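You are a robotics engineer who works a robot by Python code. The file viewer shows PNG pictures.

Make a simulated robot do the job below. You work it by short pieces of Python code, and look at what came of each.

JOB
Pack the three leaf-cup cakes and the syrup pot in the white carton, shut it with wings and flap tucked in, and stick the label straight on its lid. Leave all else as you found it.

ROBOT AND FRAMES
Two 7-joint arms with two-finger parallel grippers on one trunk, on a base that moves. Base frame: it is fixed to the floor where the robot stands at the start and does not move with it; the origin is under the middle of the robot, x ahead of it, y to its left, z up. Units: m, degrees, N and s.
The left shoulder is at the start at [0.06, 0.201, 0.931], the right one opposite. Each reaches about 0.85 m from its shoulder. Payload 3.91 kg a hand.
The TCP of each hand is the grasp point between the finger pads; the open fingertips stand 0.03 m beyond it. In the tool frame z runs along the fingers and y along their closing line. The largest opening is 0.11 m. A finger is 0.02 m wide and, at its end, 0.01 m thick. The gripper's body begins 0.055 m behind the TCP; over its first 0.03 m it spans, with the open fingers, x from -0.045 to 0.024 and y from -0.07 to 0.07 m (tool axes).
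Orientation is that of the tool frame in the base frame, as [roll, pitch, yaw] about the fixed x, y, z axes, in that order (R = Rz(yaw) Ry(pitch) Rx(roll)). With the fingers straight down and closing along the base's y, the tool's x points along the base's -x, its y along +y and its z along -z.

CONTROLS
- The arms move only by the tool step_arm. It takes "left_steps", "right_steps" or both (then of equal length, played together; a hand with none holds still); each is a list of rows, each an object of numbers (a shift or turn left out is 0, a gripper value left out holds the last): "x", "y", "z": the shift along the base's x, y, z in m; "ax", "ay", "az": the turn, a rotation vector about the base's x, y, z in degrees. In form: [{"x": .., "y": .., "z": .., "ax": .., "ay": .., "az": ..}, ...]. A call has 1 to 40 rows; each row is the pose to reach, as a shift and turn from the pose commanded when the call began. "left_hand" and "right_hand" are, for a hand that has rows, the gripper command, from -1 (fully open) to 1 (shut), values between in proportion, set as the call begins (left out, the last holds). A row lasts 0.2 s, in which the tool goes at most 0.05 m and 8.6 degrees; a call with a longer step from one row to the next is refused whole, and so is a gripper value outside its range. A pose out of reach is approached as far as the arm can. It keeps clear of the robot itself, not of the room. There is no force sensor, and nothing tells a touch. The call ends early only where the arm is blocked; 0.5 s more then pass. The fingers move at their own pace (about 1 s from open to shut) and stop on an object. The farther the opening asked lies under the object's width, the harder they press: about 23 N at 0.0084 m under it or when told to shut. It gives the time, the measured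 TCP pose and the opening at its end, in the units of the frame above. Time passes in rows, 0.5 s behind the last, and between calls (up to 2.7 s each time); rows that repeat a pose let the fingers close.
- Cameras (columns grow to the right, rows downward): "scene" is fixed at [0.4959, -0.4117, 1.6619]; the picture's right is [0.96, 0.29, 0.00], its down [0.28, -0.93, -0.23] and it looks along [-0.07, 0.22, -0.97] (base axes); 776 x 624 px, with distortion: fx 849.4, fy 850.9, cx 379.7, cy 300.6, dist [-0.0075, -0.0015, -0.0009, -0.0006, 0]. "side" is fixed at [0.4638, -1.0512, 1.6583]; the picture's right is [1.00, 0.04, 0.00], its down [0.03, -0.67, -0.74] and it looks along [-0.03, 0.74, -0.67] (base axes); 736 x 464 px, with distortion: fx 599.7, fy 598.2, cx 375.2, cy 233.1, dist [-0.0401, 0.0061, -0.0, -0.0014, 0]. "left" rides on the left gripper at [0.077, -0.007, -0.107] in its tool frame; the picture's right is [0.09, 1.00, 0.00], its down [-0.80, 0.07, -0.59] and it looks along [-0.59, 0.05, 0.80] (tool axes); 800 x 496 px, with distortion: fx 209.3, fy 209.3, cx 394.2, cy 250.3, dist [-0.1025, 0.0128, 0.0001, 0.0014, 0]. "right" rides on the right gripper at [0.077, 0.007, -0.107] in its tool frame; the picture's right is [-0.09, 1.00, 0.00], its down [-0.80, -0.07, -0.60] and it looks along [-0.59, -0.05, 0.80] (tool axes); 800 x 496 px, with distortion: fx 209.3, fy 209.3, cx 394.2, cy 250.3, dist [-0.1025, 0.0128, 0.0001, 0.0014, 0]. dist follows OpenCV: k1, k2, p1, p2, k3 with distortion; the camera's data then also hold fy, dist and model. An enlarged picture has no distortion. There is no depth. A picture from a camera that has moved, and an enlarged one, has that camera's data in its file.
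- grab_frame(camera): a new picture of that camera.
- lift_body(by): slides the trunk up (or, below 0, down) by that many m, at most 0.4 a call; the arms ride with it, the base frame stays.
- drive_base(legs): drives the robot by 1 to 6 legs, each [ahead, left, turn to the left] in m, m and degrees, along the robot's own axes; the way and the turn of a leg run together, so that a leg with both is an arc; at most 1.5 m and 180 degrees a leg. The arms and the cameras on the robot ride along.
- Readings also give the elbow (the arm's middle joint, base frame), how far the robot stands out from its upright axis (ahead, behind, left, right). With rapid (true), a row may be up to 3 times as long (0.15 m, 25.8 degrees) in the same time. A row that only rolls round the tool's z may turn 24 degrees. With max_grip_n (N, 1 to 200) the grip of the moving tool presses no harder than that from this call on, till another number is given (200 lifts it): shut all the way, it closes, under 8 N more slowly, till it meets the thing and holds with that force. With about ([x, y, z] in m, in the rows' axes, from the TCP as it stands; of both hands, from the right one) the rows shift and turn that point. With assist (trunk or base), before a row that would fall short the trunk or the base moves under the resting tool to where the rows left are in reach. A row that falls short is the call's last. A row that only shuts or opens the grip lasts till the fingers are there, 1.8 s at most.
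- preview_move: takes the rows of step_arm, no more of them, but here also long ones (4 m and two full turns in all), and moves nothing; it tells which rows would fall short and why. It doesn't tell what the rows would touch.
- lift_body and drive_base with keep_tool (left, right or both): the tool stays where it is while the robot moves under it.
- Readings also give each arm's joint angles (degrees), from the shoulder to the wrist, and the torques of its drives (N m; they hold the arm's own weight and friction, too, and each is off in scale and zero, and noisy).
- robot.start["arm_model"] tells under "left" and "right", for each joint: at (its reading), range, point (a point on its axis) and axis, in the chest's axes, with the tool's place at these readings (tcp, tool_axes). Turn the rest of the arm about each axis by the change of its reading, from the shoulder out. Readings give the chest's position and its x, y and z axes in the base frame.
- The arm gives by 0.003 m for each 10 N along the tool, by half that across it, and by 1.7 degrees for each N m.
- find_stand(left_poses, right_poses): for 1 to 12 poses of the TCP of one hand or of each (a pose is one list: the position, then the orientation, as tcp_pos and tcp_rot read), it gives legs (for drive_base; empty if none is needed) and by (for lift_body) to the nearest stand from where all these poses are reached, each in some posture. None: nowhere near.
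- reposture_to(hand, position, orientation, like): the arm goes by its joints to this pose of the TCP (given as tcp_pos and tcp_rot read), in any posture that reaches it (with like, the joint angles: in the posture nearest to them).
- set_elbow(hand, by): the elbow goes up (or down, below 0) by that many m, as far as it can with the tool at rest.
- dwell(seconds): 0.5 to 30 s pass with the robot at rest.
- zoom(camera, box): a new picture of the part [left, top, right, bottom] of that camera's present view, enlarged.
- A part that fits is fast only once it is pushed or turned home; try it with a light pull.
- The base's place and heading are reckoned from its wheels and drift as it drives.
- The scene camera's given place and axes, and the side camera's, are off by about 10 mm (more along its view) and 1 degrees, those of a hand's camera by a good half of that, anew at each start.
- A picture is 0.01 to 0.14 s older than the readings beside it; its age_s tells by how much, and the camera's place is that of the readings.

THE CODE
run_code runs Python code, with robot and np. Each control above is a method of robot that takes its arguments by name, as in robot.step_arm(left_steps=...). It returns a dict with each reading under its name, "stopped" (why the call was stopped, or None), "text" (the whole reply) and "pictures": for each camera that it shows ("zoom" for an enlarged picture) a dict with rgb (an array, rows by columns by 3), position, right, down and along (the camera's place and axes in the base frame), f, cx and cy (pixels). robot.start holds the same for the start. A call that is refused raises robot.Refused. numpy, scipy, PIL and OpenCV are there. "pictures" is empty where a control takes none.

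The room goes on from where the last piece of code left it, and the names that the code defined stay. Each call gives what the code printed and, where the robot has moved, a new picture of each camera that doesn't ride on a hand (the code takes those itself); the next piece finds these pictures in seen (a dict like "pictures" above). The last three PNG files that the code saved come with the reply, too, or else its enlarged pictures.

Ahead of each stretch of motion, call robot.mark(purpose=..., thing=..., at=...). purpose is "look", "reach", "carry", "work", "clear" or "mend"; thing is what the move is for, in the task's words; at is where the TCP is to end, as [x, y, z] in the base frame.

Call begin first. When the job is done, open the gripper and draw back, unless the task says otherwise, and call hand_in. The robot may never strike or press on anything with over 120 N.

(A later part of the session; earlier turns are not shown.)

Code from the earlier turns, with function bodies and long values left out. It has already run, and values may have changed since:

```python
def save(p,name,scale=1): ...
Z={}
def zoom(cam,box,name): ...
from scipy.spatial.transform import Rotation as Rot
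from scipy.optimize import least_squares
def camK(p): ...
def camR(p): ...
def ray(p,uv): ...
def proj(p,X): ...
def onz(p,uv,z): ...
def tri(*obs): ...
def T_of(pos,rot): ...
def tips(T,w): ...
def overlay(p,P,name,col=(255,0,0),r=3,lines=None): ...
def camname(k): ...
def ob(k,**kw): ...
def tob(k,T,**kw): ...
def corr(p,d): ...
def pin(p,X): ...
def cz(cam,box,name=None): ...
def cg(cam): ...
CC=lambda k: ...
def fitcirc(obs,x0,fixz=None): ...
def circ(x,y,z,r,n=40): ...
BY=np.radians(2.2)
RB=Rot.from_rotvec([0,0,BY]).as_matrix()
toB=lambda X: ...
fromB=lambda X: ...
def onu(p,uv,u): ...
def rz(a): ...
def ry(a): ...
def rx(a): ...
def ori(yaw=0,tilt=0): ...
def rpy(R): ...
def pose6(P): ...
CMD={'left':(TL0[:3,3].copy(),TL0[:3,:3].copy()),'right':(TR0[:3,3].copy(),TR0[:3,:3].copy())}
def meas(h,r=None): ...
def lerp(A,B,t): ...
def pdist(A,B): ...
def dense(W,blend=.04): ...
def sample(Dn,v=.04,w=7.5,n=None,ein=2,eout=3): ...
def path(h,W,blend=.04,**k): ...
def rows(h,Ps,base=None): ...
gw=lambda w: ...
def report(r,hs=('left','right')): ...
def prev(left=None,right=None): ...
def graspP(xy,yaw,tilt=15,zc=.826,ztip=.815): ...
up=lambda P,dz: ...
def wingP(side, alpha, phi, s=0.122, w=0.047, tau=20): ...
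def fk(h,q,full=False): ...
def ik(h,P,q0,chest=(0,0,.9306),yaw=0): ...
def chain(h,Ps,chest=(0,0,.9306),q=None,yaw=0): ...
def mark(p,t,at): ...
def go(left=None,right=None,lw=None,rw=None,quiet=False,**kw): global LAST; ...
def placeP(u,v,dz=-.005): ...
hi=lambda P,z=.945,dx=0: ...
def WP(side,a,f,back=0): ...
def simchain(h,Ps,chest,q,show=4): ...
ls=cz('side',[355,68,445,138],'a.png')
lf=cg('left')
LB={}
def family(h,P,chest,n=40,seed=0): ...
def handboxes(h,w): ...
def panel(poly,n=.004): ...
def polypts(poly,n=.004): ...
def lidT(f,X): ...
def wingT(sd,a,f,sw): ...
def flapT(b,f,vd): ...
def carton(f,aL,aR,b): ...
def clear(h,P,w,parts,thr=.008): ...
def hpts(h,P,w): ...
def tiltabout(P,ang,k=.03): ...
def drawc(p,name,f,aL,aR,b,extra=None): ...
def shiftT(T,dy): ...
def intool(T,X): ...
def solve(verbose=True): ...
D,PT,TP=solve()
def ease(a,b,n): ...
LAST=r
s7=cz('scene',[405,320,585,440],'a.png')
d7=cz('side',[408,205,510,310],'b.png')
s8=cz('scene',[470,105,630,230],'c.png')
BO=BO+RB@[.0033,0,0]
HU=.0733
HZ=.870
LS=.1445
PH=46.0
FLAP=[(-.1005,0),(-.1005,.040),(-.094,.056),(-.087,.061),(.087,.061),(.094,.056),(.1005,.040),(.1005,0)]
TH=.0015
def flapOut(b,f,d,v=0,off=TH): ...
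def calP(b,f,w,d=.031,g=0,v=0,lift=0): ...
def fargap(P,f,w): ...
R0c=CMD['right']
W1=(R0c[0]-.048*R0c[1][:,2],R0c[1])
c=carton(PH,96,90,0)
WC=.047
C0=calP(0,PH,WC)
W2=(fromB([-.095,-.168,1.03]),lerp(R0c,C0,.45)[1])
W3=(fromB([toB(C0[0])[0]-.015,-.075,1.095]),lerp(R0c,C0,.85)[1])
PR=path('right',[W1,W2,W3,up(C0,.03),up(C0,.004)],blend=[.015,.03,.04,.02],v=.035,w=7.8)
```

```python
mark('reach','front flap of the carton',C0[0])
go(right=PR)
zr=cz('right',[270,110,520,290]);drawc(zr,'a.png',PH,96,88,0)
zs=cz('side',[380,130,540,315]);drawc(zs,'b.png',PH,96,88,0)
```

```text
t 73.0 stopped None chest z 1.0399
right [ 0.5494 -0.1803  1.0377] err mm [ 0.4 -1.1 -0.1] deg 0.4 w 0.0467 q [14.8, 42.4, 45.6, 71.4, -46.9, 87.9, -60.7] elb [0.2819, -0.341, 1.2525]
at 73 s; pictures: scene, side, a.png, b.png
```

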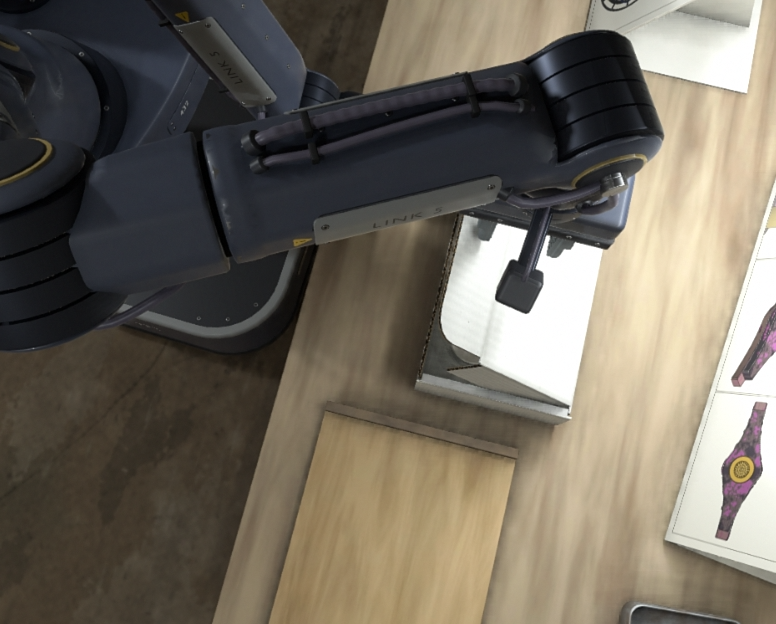

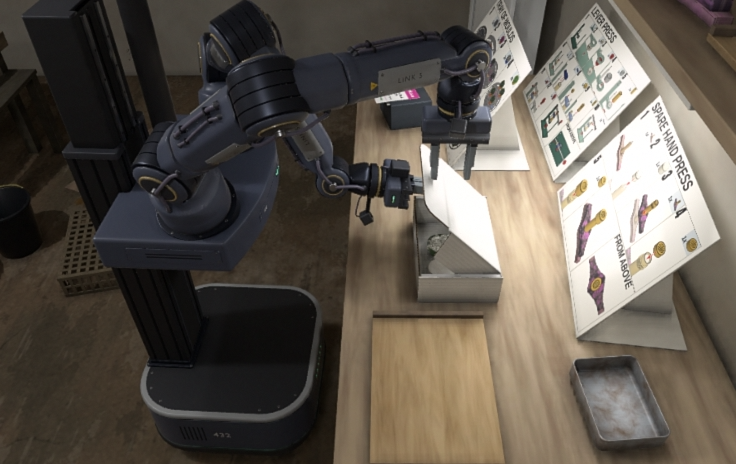

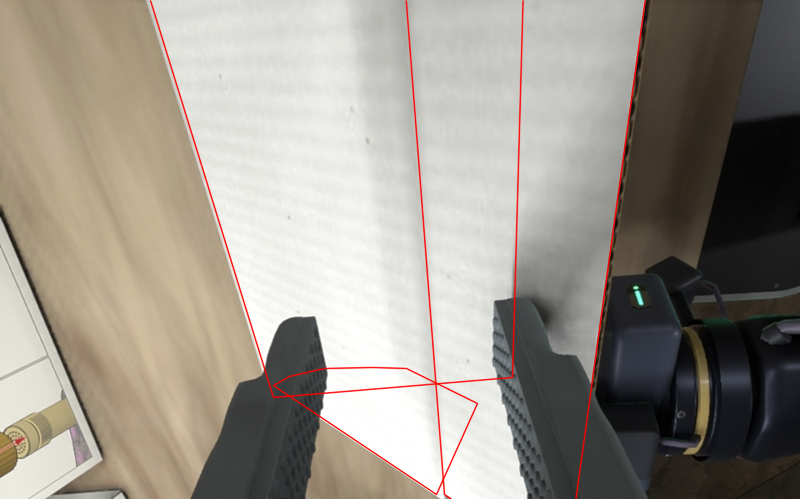

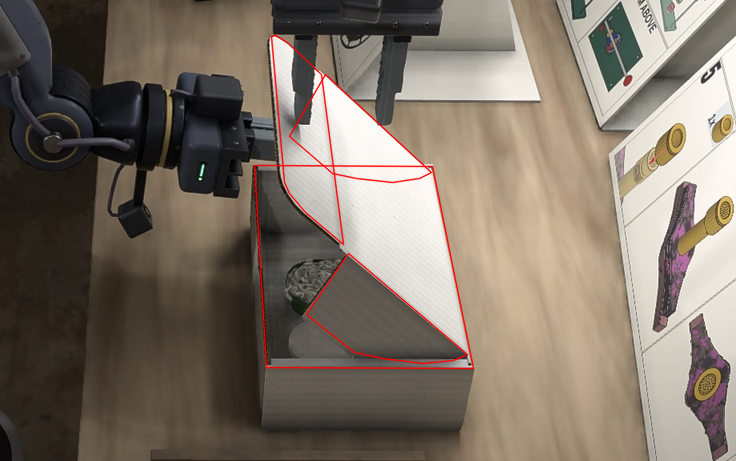

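```python
print([np.round(fargap(calP(b,PH,WC),PH,WC)[0],4) for b in(50,60,70,80,90,98,104,111)])
print([(b,clear('left',CMD['left'],.003,{'flap':carton(PH,96,88,b)['flap']},.008)) for b in(70,80,90,95,100)])
mark('work','front flap of the carton',calP(96,PH,WC)[0])
go(right=[calP(b,PH,WC) for b in ease(0,60,9)])
report(LAST,['left'])
zs=cz('side',[380,130,540,315]);drawc(zs,'b.png',PH,96,88,60)
zr=cz('right',[270,110,520,290]);drawc(zr,'a.png',PH,96,88,60)
```

```text
[np.float64(0.0095), np.float64(0.0062), np.float64(0.0037), np.float64(0.002), np.float64(0.0013), np.float64(0.0014), np.float64(0.0019), np.float64(0.0028)]
[(70, [('flap', 'body', 5.9)]), (80, [('flap', 'body', 4.9)]), (90, [('flap', 'fin-', 7.9), ('flap', 'mnt-', 5.8)]), (95, [('flap', 'fin-', 5.0), ('flap', 'mnt-', 6.0)]), (100, [('flap', 'fin-', 2.4)])]
t 75.3 stopped None chest z 1.0399
right [ 0.5354 -0.1796  1.0019] err mm [-0.9  0.1  4. ] deg 0.8 w 0.0475 q [17.0, 42.4, 44.6, 78.2, -47.1, 82.4, -58.5] elb [0.2789, -0.3528, 1.2504]
t 75.3 stopped None chest z 1.0399
left [ 0.5297 -0.0802  0.9046] err mm [ 0.1  0.2 -0.7] deg 0.4 w 0.0024 q [-68.4, 77.6, -31.0, 101.0, -112.9, 53.5, 172.6] elb [0.182, -0.0619, 1.2155]
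at 75 s; pictures: scene, side, b.png, a.png
```

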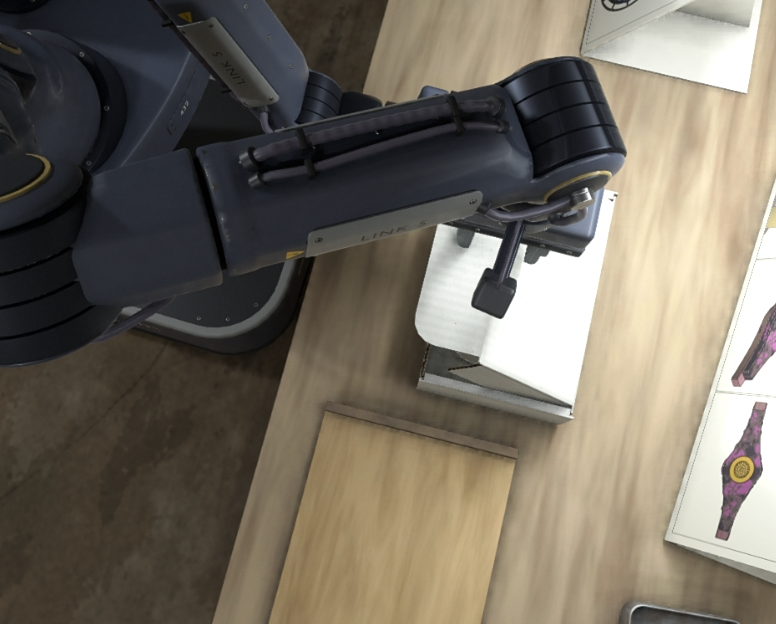

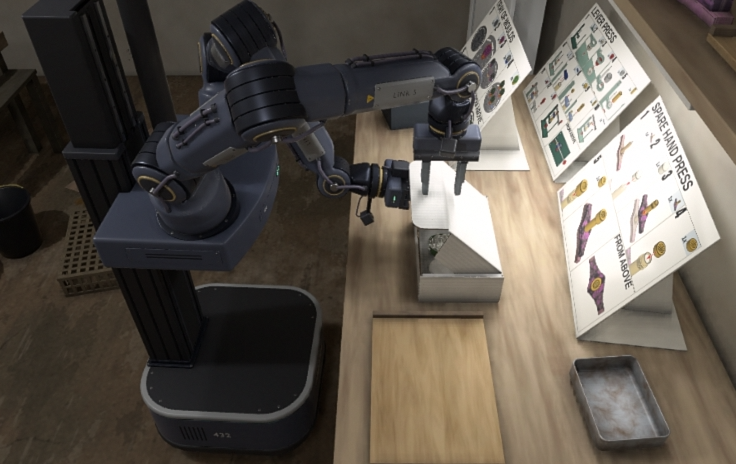

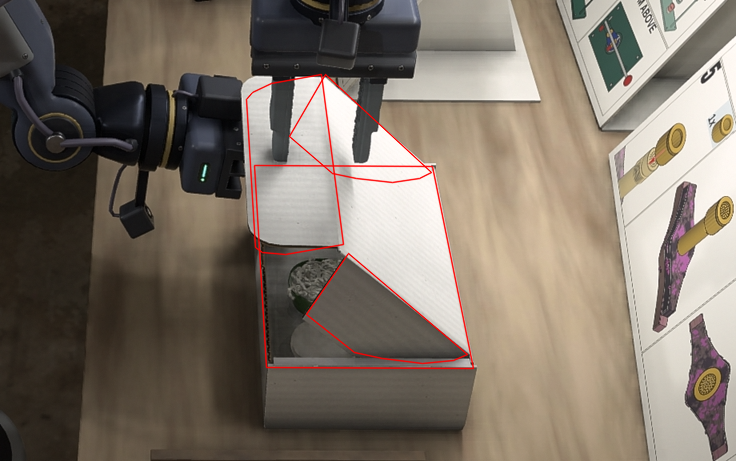

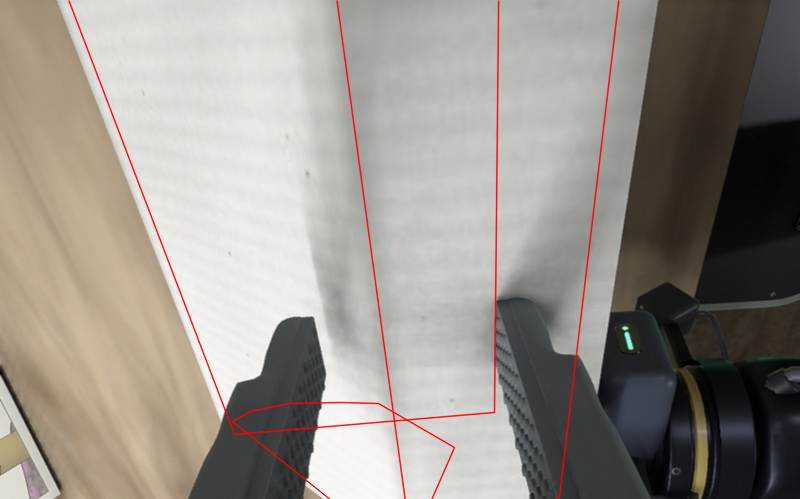

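```python
print(LAST['right_joint torques'],LAST['left_joint torques'])
go(right=[calP(b,PH-1,WC) for b in ease(60,100,7)],max_grip_n=200)
report(LAST,['left']);print(LAST['right_joint torques'],LAST['left_joint torques'])
s7=cz('scene',[405,300,585,440],'a.png');d7=cz('side',[400,190,510,310],'b.png')
zl=cz('left',[290,130,480,300],'c.png')
```

```text
[-4.77, -11.65, 3.09, -3.63, -0.36, -1.32, 0.08] [-5.45, -18.17, -4.27, -3.69, -0.38, 2.55, 0.17]
t 77.8 stopped None chest z 1.0399
right [ 0.5435 -0.1788  0.979 ] err mm [-2.4  0.5  1.4] deg 0.5 w 0.0477 q [16.8, 44.8, 43.2, 78.0, -48.7, 80.0, -58.6] elb [0.286, -0.3475, 1.2415]
t 77.8 stopped None chest z 1.0399
left [ 0.53   -0.0794  0.9039] err mm [ 0.4  1.  -1.4] deg 0.6 w 0.0029 q [-68.4, 77.6, -30.9, 100.7, -111.8, 53.4, 171.7] elb [0.182, -0.0619, 1.2155]
[-5.41, -13.06, 4.02, -4.27, -0.11, -1.26, 0.05] [-6.49, -17.97, -2.92, -4.66, -0.87, 2.27, 0.22]
at 78 s; pictures: scene, side, a.png, b.png, c.png
```

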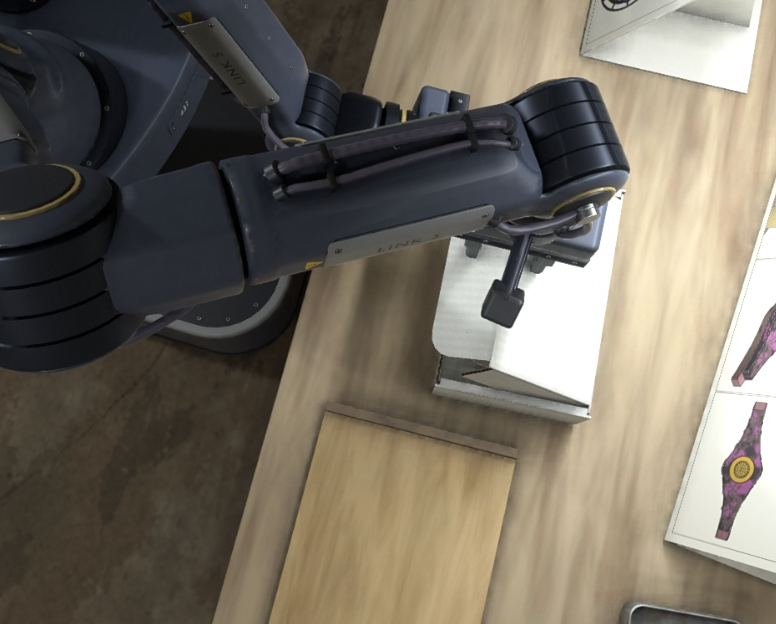

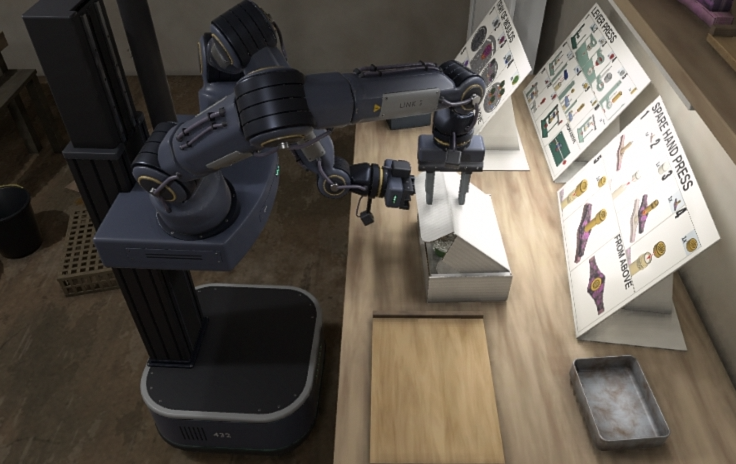

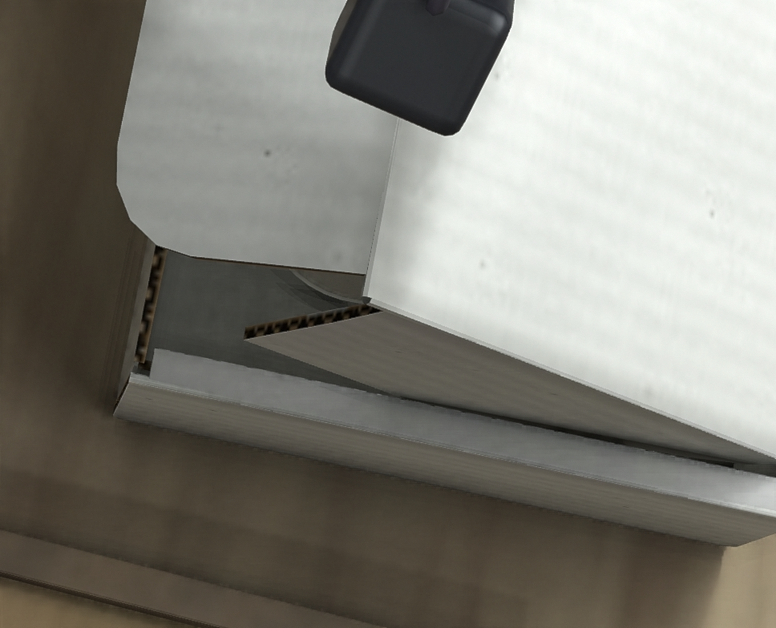

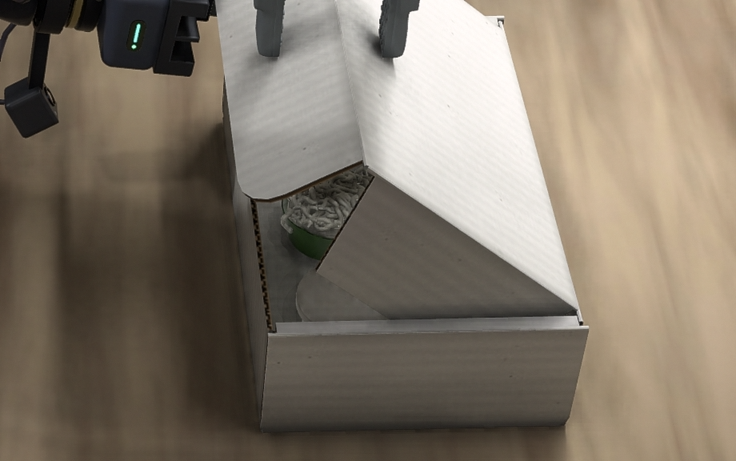

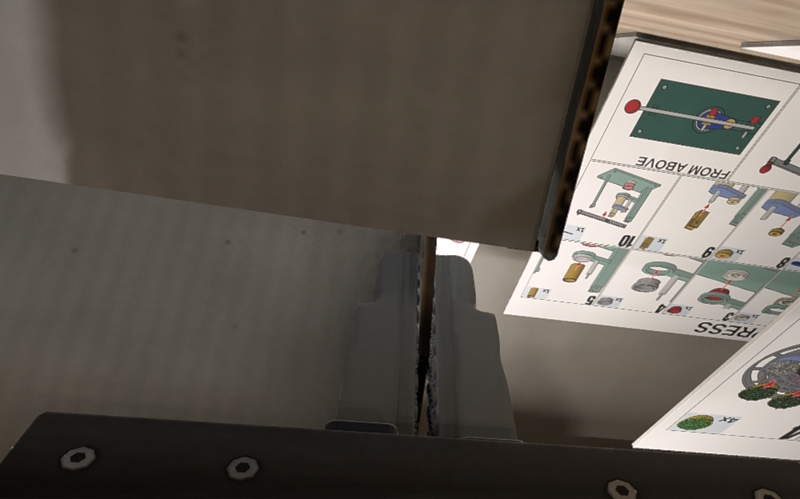

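```python
s9=cz('scene',[420,300,600,440],'a.png')
sA=cz('scene',[560,150,660,230],'b.png')
zr=cz('right',[250,60,540,300],'c.png')
pts={}
for n,(a,b) in dict(NRt=((131,375),(268,334)),NRi=((154,349),(276,323)),NRb=((113,415),(261,430)),FRb=((735,546),(565,424)),crease=((366,274),(363,160)),flap1=((193,256),(284,194)),flap2=((131,222),(240,191)),wing=((246,335),(317,269))).items():
    X,e=tri((s7,a),(d7,b));pts[n]=X;print(n,toB(X),e)
print('FLt',toB(onz(d7,(504,16),.870)),'FRt',toB(onz(d7,(589,327),.870)))
```

```text
NRt [-0.0576 -0.1172  0.8701] [0.0002 0.0002]
NRi [-0.0537 -0.1103  0.8704] [0.0001 0.0001]
NRb [-0.0572 -0.1179  0.8027] [0. 0.]
FRb [ 0.0934 -0.1117  0.8016] [0.001 0.001]
crease [-0.02   -0.1     0.9652] [0.0001 0.0001]
flap1 [-0.0537 -0.1012  0.9452] [0.0005 0.0005]
flap2 [-0.0703 -0.0967  0.9424] [0.0033 0.0033]
wing [-0.0366 -0.1077  0.9039] [0. 0.]
FLt [0.085  0.1228 0.87  ] FRt [ 0.0937 -0.1113  0.87  ]
at 78 s; pictures: a.png, b.png, c.png
```

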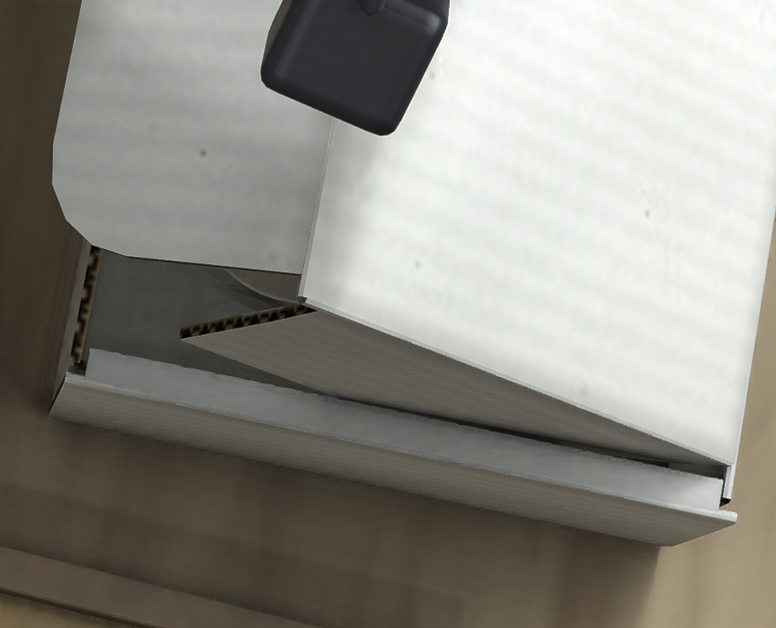

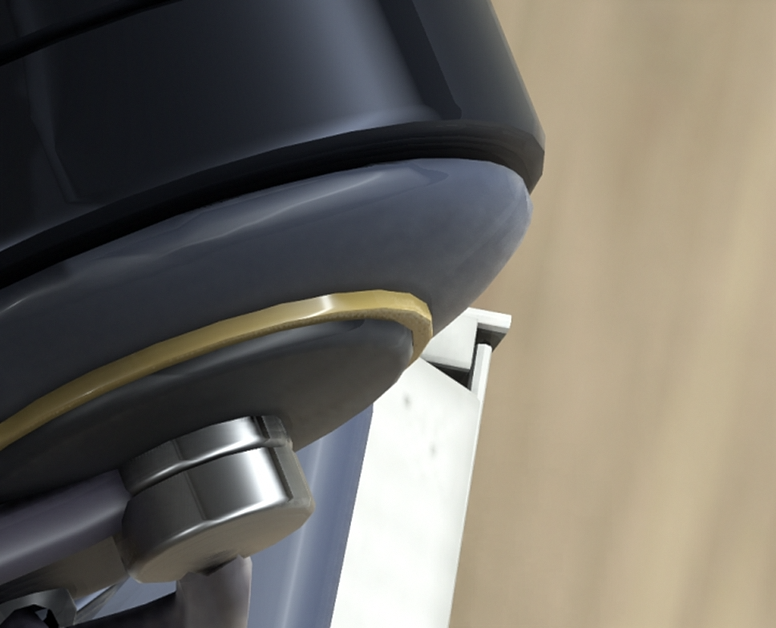

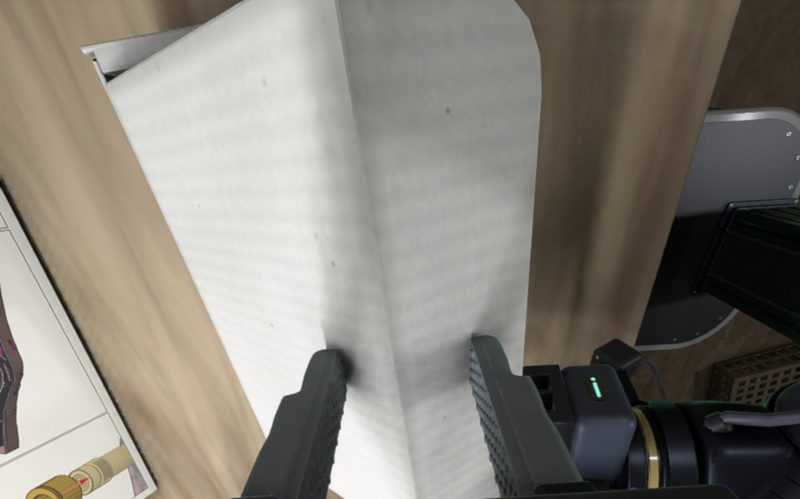

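```python
def setbox(NR,FR,FL):
    global BO,BY,RB
    a=np.arctan2(*(FR-NR)[1::-1]);b=np.arctan2(*(FL-FR)[1::-1])-np.pi/2
    BY=(a*.15+b*.235)/.385;RB=Rot.from_rotvec([0,0,BY]).as_matrix();BO=np.r_[(NR+FL)[:2]/2,0]
    print('box',BO,np.degrees(BY))
setbox(onz(s9,(66,375),.870),onz(s9,(737,516),.870),onz(sA,(511,315),.870))
print(toB(pts['crease']),toB(pts['flap1']))
PH=40.1
Pn=calP(71,PH,WC,d=.030);print(Pn[0],meas('right')[0],CMD['right'][0])
off=meas('right')[0]-Pn[0]
Pb=[(calP(b,PH,WC,d=.030)[0]+off*[0,1,0],CMD['right'][1]) for b in(66,56,45,34,26,22)]
mark('mend','front flap of the carton',Pb[-1][0])
go([CMD['left']],Pb,lw=0,max_grip_n=20)
zs=cz('side',[400,170,530,310]);drawc(zs,'a.png',PH,96,88,45);save(zs,'b.png')
```

```text
box [ 0.5837 -0.1754  0.    ] 4.4271263465342034
[-0.0375 -0.1011  0.9652] [-0.0712 -0.101   0.9452]
[ 0.5436 -0.1785  0.979 ] [ 0.5435 -0.1788  0.979 ] [ 0.5459 -0.1793  0.9776]
t 79.3 stopped None chest z 1.0399
left [ 0.5291 -0.0811  0.9056] err mm [-0.5 -0.7  0.3] deg 0.3 w 0.0024 q [-68.6, 77.6, -30.9, 101.0, -112.4, 53.7, 172.3] elb [0.1802, -0.0604, 1.2137]
right [ 0.5401 -0.1774  1.0077] err mm [-2.4  1.5  1.1] deg 0.3 w 0.0466 q [15.9, 42.5, 43.9, 76.7, -47.1, 82.4, -59.2] elb [0.2789, -0.3465, 1.2543]
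at 79 s; pictures: scene, side, a.png, b.png
```

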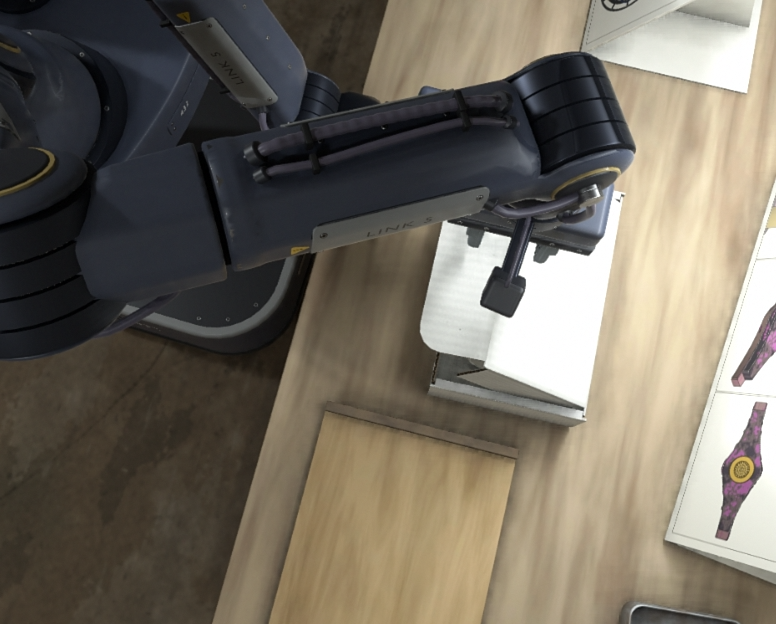

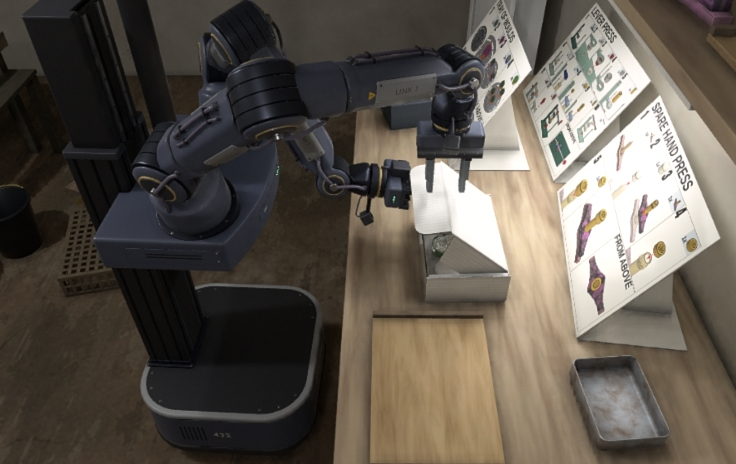

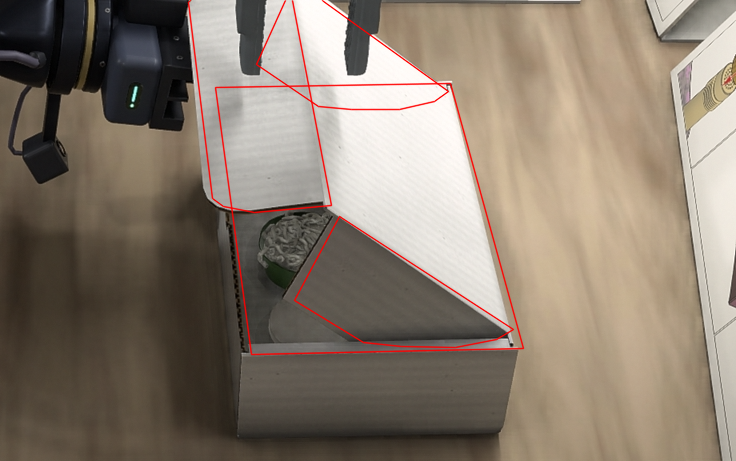

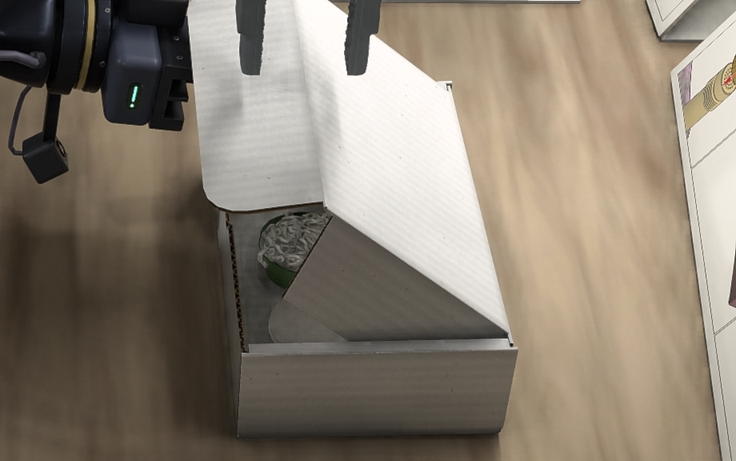

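```python
setbox(onz(zs,(240,354),.870),onz(zs,(517,348),.870),onz(zs,(452,81),.870))
def fitfb(obs,x0):
    def res(x):
        r=[]
        for p,uv,(v,d) in obs: r+=list(proj(p,flapOut(x[1],x[0],d,v))[0]-uv)
        return r
    s=least_squares(res,x0);return s.x,np.round(s.fun,1)
print(fitfb([(zs,(323,203),(-.1005,.002)),(zs,(217,207),(-.094,.056))],[40,45]))
PH=40.0
for b in(70,80,85,90,95,100,105,110): print(b,clear('left',meas('left'),.003,{'flap':carton(PH,96,88,b)['flap']},.008))
L=(toB(meas('left')[0])-[HU,0,HZ])@ry(-(90-PH));print('left TCP in lid frame',L)
for w,g in((.056,10),(.06,10),(.06,14),(.056,14),(.064,10)):
    print(w,g,[np.round(fargap(calP(b,PH,w,d=.045,g=g),PH,w),4) for b in(70,80,90,100,112)])
```

```text
box [ 0.5813 -0.1764  0.    ] 3.7057712091448556
(array([40.6987, 49.2856]), array([-1.2, -0.4,  0.9, -0.1]))
70 [('flap', 'mnt-', 4.7), ('flap', 'body', 4.7)]
80 [('flap', 'fin+', 7.2), ('flap', 'mnt+', 6.7), ('flap', 'fin-', 0.5), ('flap', 'mnt-', -1.2)]
85 [('flap', 'fin+', 5.8), ('flap', 'fin-', -3.2), ('flap', 'mnt-', 2.9)]
90 [('flap', 'fin+', 4.9), ('flap', 'fin-', -5.6), ('flap', 'mnt-', 7.4)]
95 [('flap', 'fin+', 4.2), ('flap', 'fin-', -6.7)]
100 [('flap', 'fin+', 3.6), ('flap', 'fin-', -6.7)]
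105 [('flap', 'fin+', 3.2), ('flap', 'fin-', -6.7)]
110 [('flap', 'fin+', 3.0), ('flap', 'fin-', -6.8)]
left TCP in lid frame [-0.0494  0.0985  0.1142]
0.056 10 [array([-0.0004,  0.1253]), array([-0.0027,  0.1178]), array([-0.0036,  0.11  ]), array([-0.0032,  0.1022]), array([-0.0009,  0.093 ])]
0.06 10 [array([0.0027, 0.1227]), array([0.0004, 0.1152]), array([-0.0005,  0.1074]), array([-0.0001,  0.0996]), array([0.0022, 0.0905])]
0.06 14 [array([0.0053, 0.126 ]), array([0.003 , 0.1185]), array([0.002 , 0.1107]), array([0.0025, 0.1029]), array([0.0048, 0.0938])]
0.056 14 [array([0.002 , 0.1284]), array([-0.0003,  0.1209]), array([-0.0012,  0.1131]), array([-0.0008,  0.1052]), array([0.0015, 0.0961])]
0.064 10 [array([0.0058, 0.1202]), array([0.0035, 0.1127]), array([0.0025, 0.1049]), array([0.003, 0.097]), array([0.0052, 0.0879])]
at 79 s; pictures: none, as the robot has not moved
```

```python
PH=40.5
def cal2(b,f,d=.045,s=.061,v=.015,press=0):
    A=flapOut(b,f,d,v);B=lidT(f,[TH-press,v,s])[0]
    y=A-B;w=np.linalg.norm(y);y/=w;x=-RB[:,1];z=np.cross(x,y)
    return ((A+B)/2-.03*z,np.c_[x,y,z]),w
for b,f in((78,40.5),(90,39),(102,36),(114,32),(114,24),(114,17)):
    P,w=cal2(b,f);g=np.degrees(np.arcsin((P[1][:,2]@RB)[0]))
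    c=carton(f,88,88,b);tip=toB(flapOut(b,f,.061))
    print(b,f,toB(P[0]),'w %.4f g %.1f'%(w,g),'tip',tip,clear('right',P,w,c,.004))
P1,W1w=cal2(78,PH);g1=np.degrees(np.arcsin((P1[1][:,2]@RB)[0]))
Pa=[calP(b,PH,W1w,d=.045,g=g1,v=.015) for b in ease(44,78,6)]
print([np.round(fargap(P,PH,W1w),4) for P in Pa])
Pin=path('right',[calP(32,PH,W1w,d=.045,g=g1,v=.015),calP(44,PH,W1w,d=.045,g=g1,v=.015)],blend=.008,v=.012,w=5,ein=1,eout=0)
c=carton(PH,88,88,48);c['L']=hpts('left',CMD['left'],.003)
for P in Pin: print(toB(P[0]),clear('right',P,W1w,c,.01),clear('right',P,WC,c,.01))
prev(right=Pin+Pa)
```

```text
78 40.5 [-0.0149  0.015   0.9532] w 0.1046 g -14.9 tip [-0.0859  0.      0.9279] [('lid', 'tip-', 1.8), ('flap', 'tip+', 1.8)]
90 39 [-0.0154  0.015   0.9477] w 0.0969 g -10.3 tip [-0.0786  0.      0.9145] [('lid', 'tip-', 1.8), ('flap', 'tip+', 1.8)]
102 36 [-0.0167  0.015   0.9406] w 0.0884 g -4.8 tip [-0.0698  0.      0.8998] [('lid', 'tip-', 1.8), ('flap', 'tip+', 1.7)]
114 32 [-0.0178  0.015   0.9329] w 0.0794 g 1.0 tip [-0.0592 -0.      0.8864] [('lid', 'tip-', 1.8), ('flap', 'tip+', 1.6)]
114 24 [-0.0257  0.015   0.9196] w 0.0794 g 9.0 tip [-0.0602  0.      0.8678] [('lid', 'tip-', 1.8), ('flap', 'tip+', 1.6)]
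114 17 [-0.031   0.015   0.9072] w 0.0794 g 16.0 tip [-0.0589  0.      0.8515] [('lid', 'tip-', 1.8), ('flap', 'tip+', 1.6), ('rim', 'tip+', 0.4)]
[array([0.0119, 0.0821]), array([0.0089, 0.0788]), array([0.0051, 0.0733]), array([0.0021, 0.0673]), array([0.0006, 0.0631]), array([0.   , 0.061])]
[-0.0367  0.0021  1.0041] [] []
[-0.0324  0.006   0.999 ] [] []
[-0.0281  0.01    0.9939] [] [('flap', 'tip+', 7.2)]
[-0.024   0.0138  0.9875] [] [('flap', 'tip+', 2.6)]
[-0.0233  0.015   0.9781] [('flap', 'tip+', 4.7)] [('lid', 'tip-', 3.0), ('flap', 'tip+', -4.1)]
every row is in reach
at 79 s; pictures: scene, side
```

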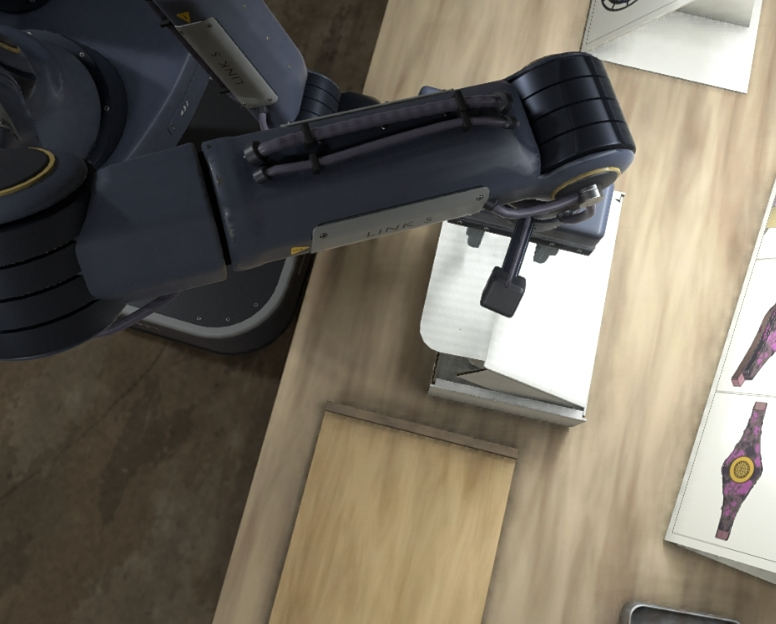

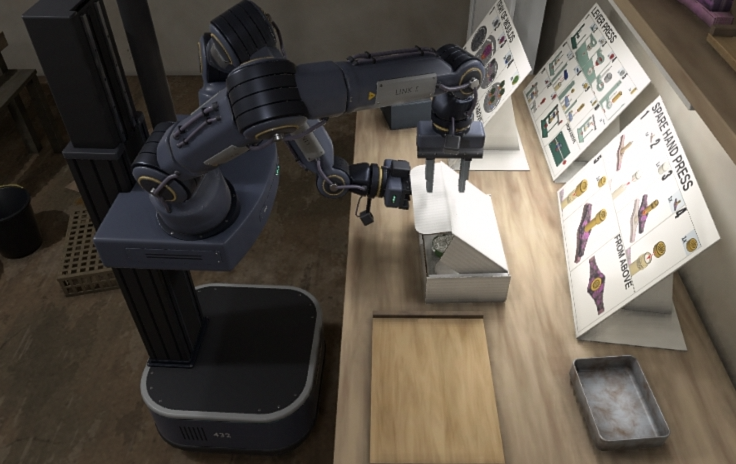

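```python
mark('work','front flap of the carton',Pa[-1][0])
go(right=Pin+Pa,rw=W1w,max_grip_n=200)
report(LAST,['left']);print(LAST['right_joint torques'])
zs=cz('side',[400,170,530,310]);drawc(zs,'a.png',PH,96,88,78);save(zs,'b.png')
zr=cz('right',[230,60,560,300],'c.png')
```

```text
t 81.8 stopped None chest z 1.0408
right [ 0.5659 -0.1631  0.9552] err mm [ 0.5 -0.7  2. ] deg 0.6 w 0.1049 q [9.7, 58.4, 40.5, 57.9, -46.6, 97.1, -65.0] elb [0.3449, -0.3089, 1.1897]
t 81.8 stopped None chest z 1.0408
left [ 0.5299 -0.0807  0.9047] err mm [ 0.3 -0.3 -0.6] deg 0.3 w 0.0024 q [-68.6, 77.6, -30.9, 100.9, -112.1, 53.6, 172.0] elb [0.182, -0.0623, 1.2149]
[-5.37, -16.46, 2.91, -3.9, -0.45, -0.54, -0.04]
at 82 s; pictures: scene, side, a.png, b.png, c.png
```

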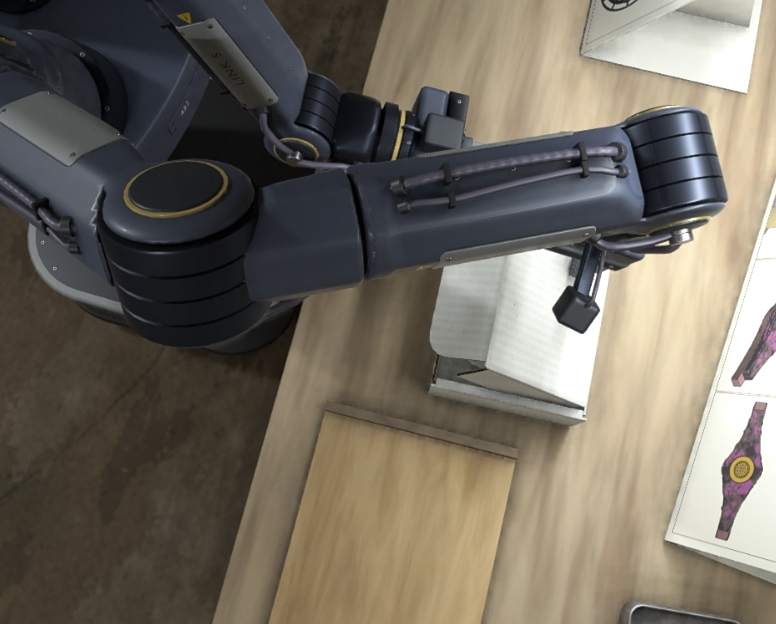

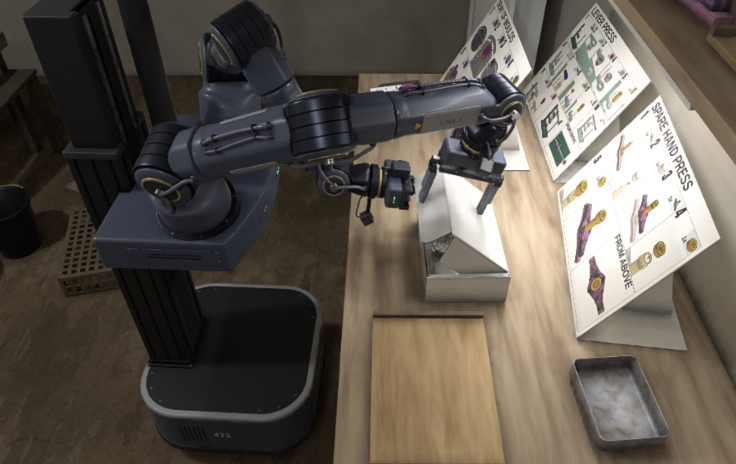

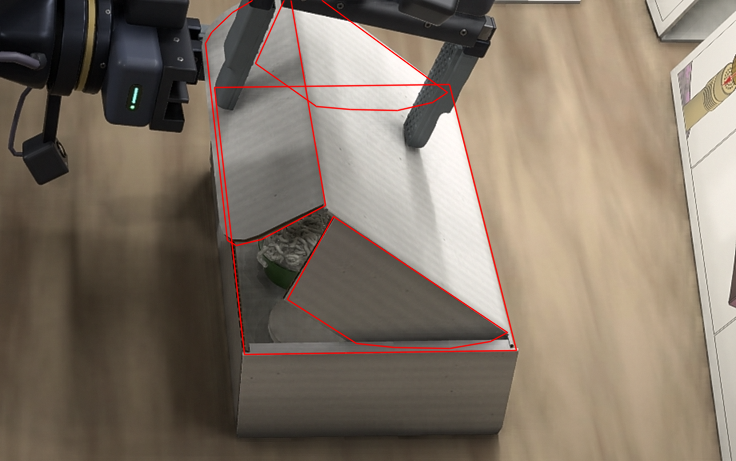

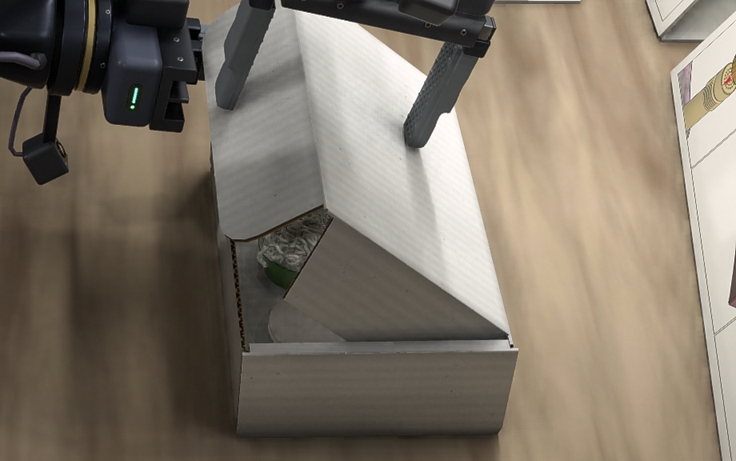

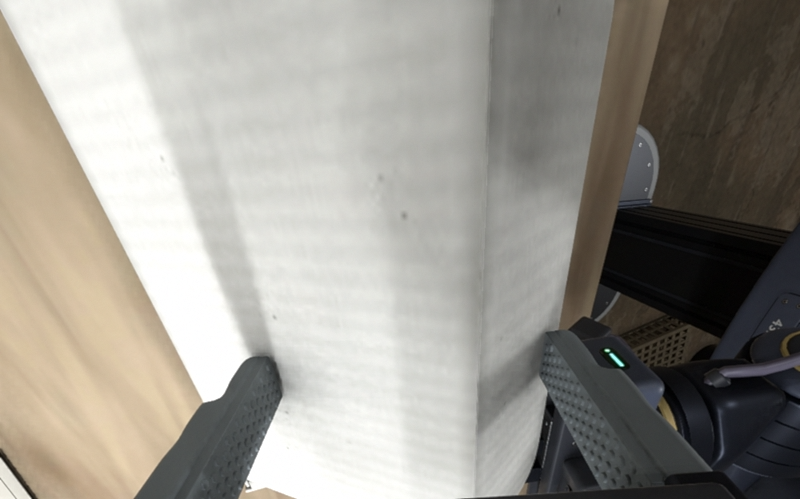

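```python
l0=corr(Z['f.png'],D['left']);ls=corr(ls['raw'],D['side']);lf=corr(lf['raw'],D['left'])
for n,(u1,u2,u3) in dict(a=((406,127),(213,232),None),b=((642,87),(170,137),None),c=((451,357),(443,104),(945/1.5,42/1.5)),d=((264,382),(495,196),(842/1.5,118/1.5)),bar=((326,200),(281,241),None),bar2=((627,148),(222,117),None)).items():
    o=[(l0,u1),(ls,u2)]+([(lf,u3)] if u3 else [])
    X,e=tri(*o);LB[n]=X;print(n,X,e)
def horiz(yaw,pitch=0,side=1):
    # fingers along yaw, pitched down; closing line upright; side=+1: camera on the left
    z=np.array([1.,0,0]);x=np.array([0,side*1.,0]);y=np.cross(z,x)
    return rz(yaw)@ry(pitch)@np.c_[x,y,z]
LN=(LB['a']+LB['b'])/2;LYAW=17.2
def labP(depth=.016,yaw=LYAW,side=1):
    R=horiz(yaw,0,side);tip=LN+rz(LYAW)@[depth,0,0];return tip-.03*R[:,2],R
for side in(1,-1):
    print('side',side,robot.find_stand(left_poses=[pose6(labP(side=side)),pose6(labP(-.03,side=side)),pose6((np.array([.505,-.18,.89]),horiz(4,8,side)))])['text'])
    for ch in((0,0,1.04),(0,-.15,1.04),(-.12,0,1.04),(-.1,-.1,.93)):
        print(ch);family('left',labP(side=side),np.array(ch),n=10)
```

```text
a [0.3946 0.297  0.8758] [0.0007 0.0007]
b [0.3742 0.3673 0.8775] [0.0007 0.0007]
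c [0.4823 0.397  0.8787] [0.0009 0.0016 0.001 ]
d [0.5041 0.329  0.8759] [0.0014 0.0008 0.0009]
bar [0.4214 0.284  0.8801] [0.0007 0.0007]
bar2 [0.3941 0.3886 0.8749] [0.0009 0.0009]
side 1 legs: [[0.0, -0.075, 0.0]]
by: 0.0
(0, 0, 1.04)
   (array([0.34, 0.02, 0.98]), array([ -29.,  111.,  -56.,  142.,   45., -105.,  -19.]))
   (array([0.37, 0.06, 1.01]), array([ -22.,  102.,  -53.,  142., -141.,  113.,  151.]))
   (array([0.22, 0.5 , 1.08]), array([  58.,   65.,   11.,  142.,  -41., -111., -135.]))
   (array([0.2 , 0.51, 1.07]), array([  63.,   66.,   15.,  142.,  -43., -108., -138.]))
   (array([0.18, 0.52, 1.07]), array([  67.,   67.,   18.,  142.,  -45., -105., -141.]))
(0, -0.15, 1.04)
   (array([0.31, 0.25, 1.16]), array([  30.,   58.,  -42.,  126.,  -29., -113.,  -78.]))
   (array([0.2 , 0.32, 1.18]), array([ 55.,  48., -12., 126., -45., -98., -98.]))
   (array([0.17, 0.34, 1.18]), array([  64.,   47.,   -2.,  126.,  -49.,  -92., -104.]))
   (array([-0.01,  0.38,  1.1 ]), array([ 103.,   60.,   44.,  126.,  -59.,  -63., -125.]))
(-0.12, 0, 1.04)
   (array([ 0.2 , -0.02,  1.01]), array([-37., 108., -70., 126.,  34., -78., -25.]))
   (array([0.22, 0.33, 1.18]), array([  14.,   59.,  -13.,  126.,   -3., -101.,  -98.]))
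   (array([0.18, 0.4 , 1.16]), array([  31.,   58.,    5.,  126.,  -13.,  -99., -115.]))
(-0.1, -0.1, 0.93)
   (array([ 0.26, -0.03,  0.88]), array([ -19.,  106., -101.,  130.,   12.,  -89.,   -0.]))
   (array([0.11, 0.27, 1.18]), array([ 26.,  30., -15., 130., -22., -78., -94.]))
   (array([0.08, 0.31, 1.17]), array([  42.,   29.,    4.,  130.,  -23.,  -75., -103.]))
   (array([-0.  ,  0.39,  1.1 ]), array([  79.,   39.,   49.,  130.,  -24.,  -65., -127.]))
side -1 legs: [[0.0, -0.075, 0.0]]
by: 0.0
(0, 0, 1.04)
   (array([0.35, 0.03, 0.99]), array([ -26.,  108.,  -55.,  142., -137.,  107.,  -22.]))
   (array([0.35, 0.04, 0.99]), array([ -26.,  107.,  -55.,  142., -138.,  109.,  -23.]))
   (array([0.25, 0.48, 1.1 ]), array([  51.,   64.,    5.,  142.,  143.,  115., -129.]))
   (array([0.05, 0.53, 0.98]), array([ 92.,  81.,  39., 142., -52., -82.,  19.]))
(0, -0.15, 1.04)
   (array([0.28, 0.27, 1.17]), array([ 36.,  54., -34., 126., 145., 109., -85.]))
   (array([-0.09,  0.35,  1.01]), array([117.,  76.,  62., 126., -60., -43.,  40.]))
(-0.12, 0, 1.04)
   (array([0.25, 0.22, 1.18]), array([  -6.,   67.,  -34.,  126.,    9., -100.,  102.]))
   (array([0.02, 0.52, 0.96]), array([ 77.,  84.,  54., 126., -35., -76.,  16.]))
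(-0.1, -0.1, 0.93)
   (array([ 0.25, -0.03,  0.82]), array([ -17.,  116., -108.,  130.,   15.,  -87., -170.]))
   (array([-0.03,  0.42,  1.06]), array([ 88.,  48.,  61., 130., -23., -60.,  41.]))
at 82 s; pictures: scene, side
```

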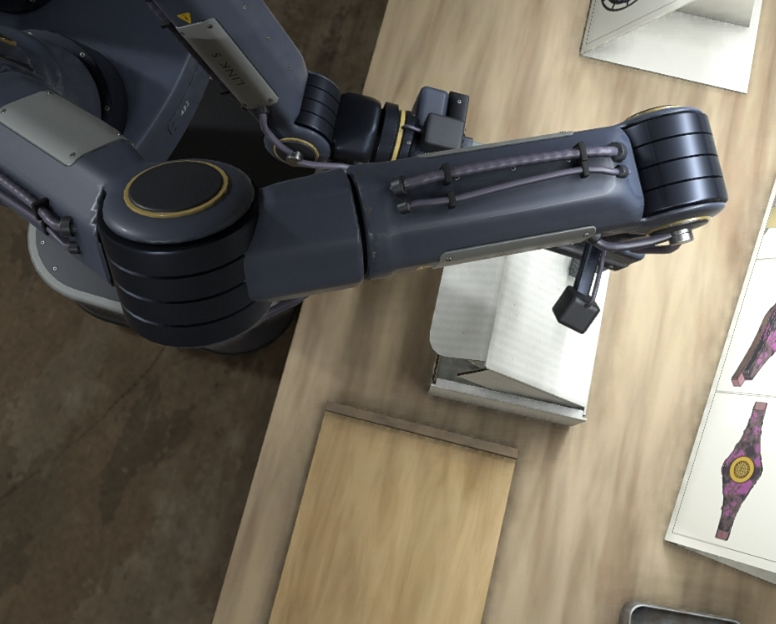

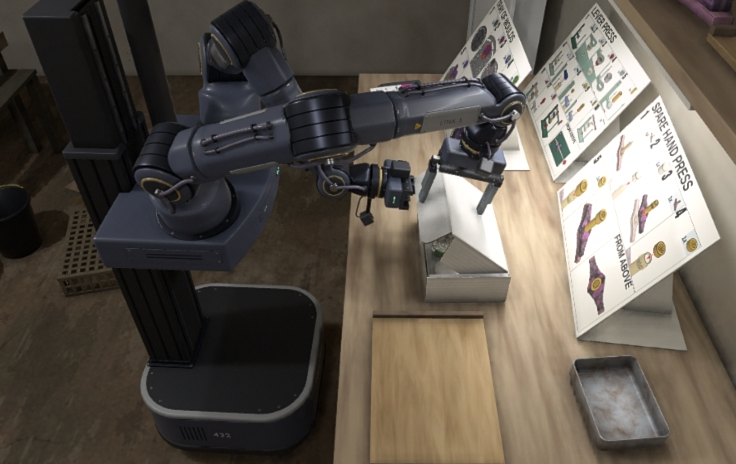

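```python
Lc=CMD['left'];a1=(Lc[0]-.07*Lc[1][:,2],Lc[1]);a2=(a1[0]+[-.02,.06,.02],rz(-4)@Lc[1]@rz(20))
ch=np.array(LAST['chest position'])
for sg in(20,-20): chain('left',[a1,(a2[0],rz(-4)@Lc[1]@rz(sg))],ch)
c=carton(PH,88,88,76)
for sg in(20,-20):
    PL=path('left',[a1,(a2[0],rz(-4)@Lc[1]@rz(sg))],blend=.015,v=.025)
    prev(left=PL);print([clear('left',P,.02,c,.005) for P in PL],[round(hpts('left',P,.02)[:,2].min(),3) for P in PL])
```

```text
l [ 0.461 -0.087  0.917] [ -59.   69.   -8.  109. -115.   76.  165.] err 0.0 0.0 elb [ 0.22 -0.01  1.25] wr [ 0.26 -0.11  0.95]
l [ 0.441 -0.027  0.937] [ -61.   62.  -14.  125. -123.   74.  156.] err 0.0 0.0 elb [0.21 0.01 1.28] wr [ 0.24 -0.03  0.97]
l [ 0.461 -0.087  0.917] [ -59.   69.   -8.  109. -115.   76.  165.] err 0.0 0.0 elb [ 0.22 -0.01  1.25] wr [ 0.26 -0.11  0.95]
l [ 0.441 -0.027  0.937] [ -19.   68.   30.  125. -143.  106.  167.] err 0.0 0.0 elb [0.36 0.15 1.19] wr [ 0.24 -0.03  0.97]
every row is in reach
[[('wL', 'tip+', 1.4), ('wL', 'fin+', 1.5), ('flap', 'fin-', 3.1), ('flap', 'mnt-', 3.2)], [('wL', 'tip+', 1.4), ('flap', 'fin-', 3.1)], [('flap', 'tip-', 4.5), ('flap', 'fin-', 3.1)], [('flap', 'tip-', 3.1)], [], [], [], []] [np.float64(0.819), np.float64(0.822), np.float64(0.826), np.float64(0.832), np.float64(0.838), np.float64(0.842), np.float64(0.846), np.float64(0.848)]
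every row is in reach
[[('wL', 'tip+', 1.4), ('wL', 'fin+', 1.5), ('flap', 'fin-', 3.1), ('flap', 'mnt-', 3.1)], [('wL', 'tip+', 1.4), ('flap', 'fin-', 3.1)], [('flap', 'tip-', 4.8), ('flap', 'fin-', 3.1)], [('flap', 'tip-', 2.0)], [], [], [], []] [np.float64(0.819), np.float64(0.822), np.float64(0.826), np.float64(0.832), np.float64(0.84), np.float64(0.847), np.float64(0.853), np.float64(0.855)]
at 82 s; pictures: scene, side
```

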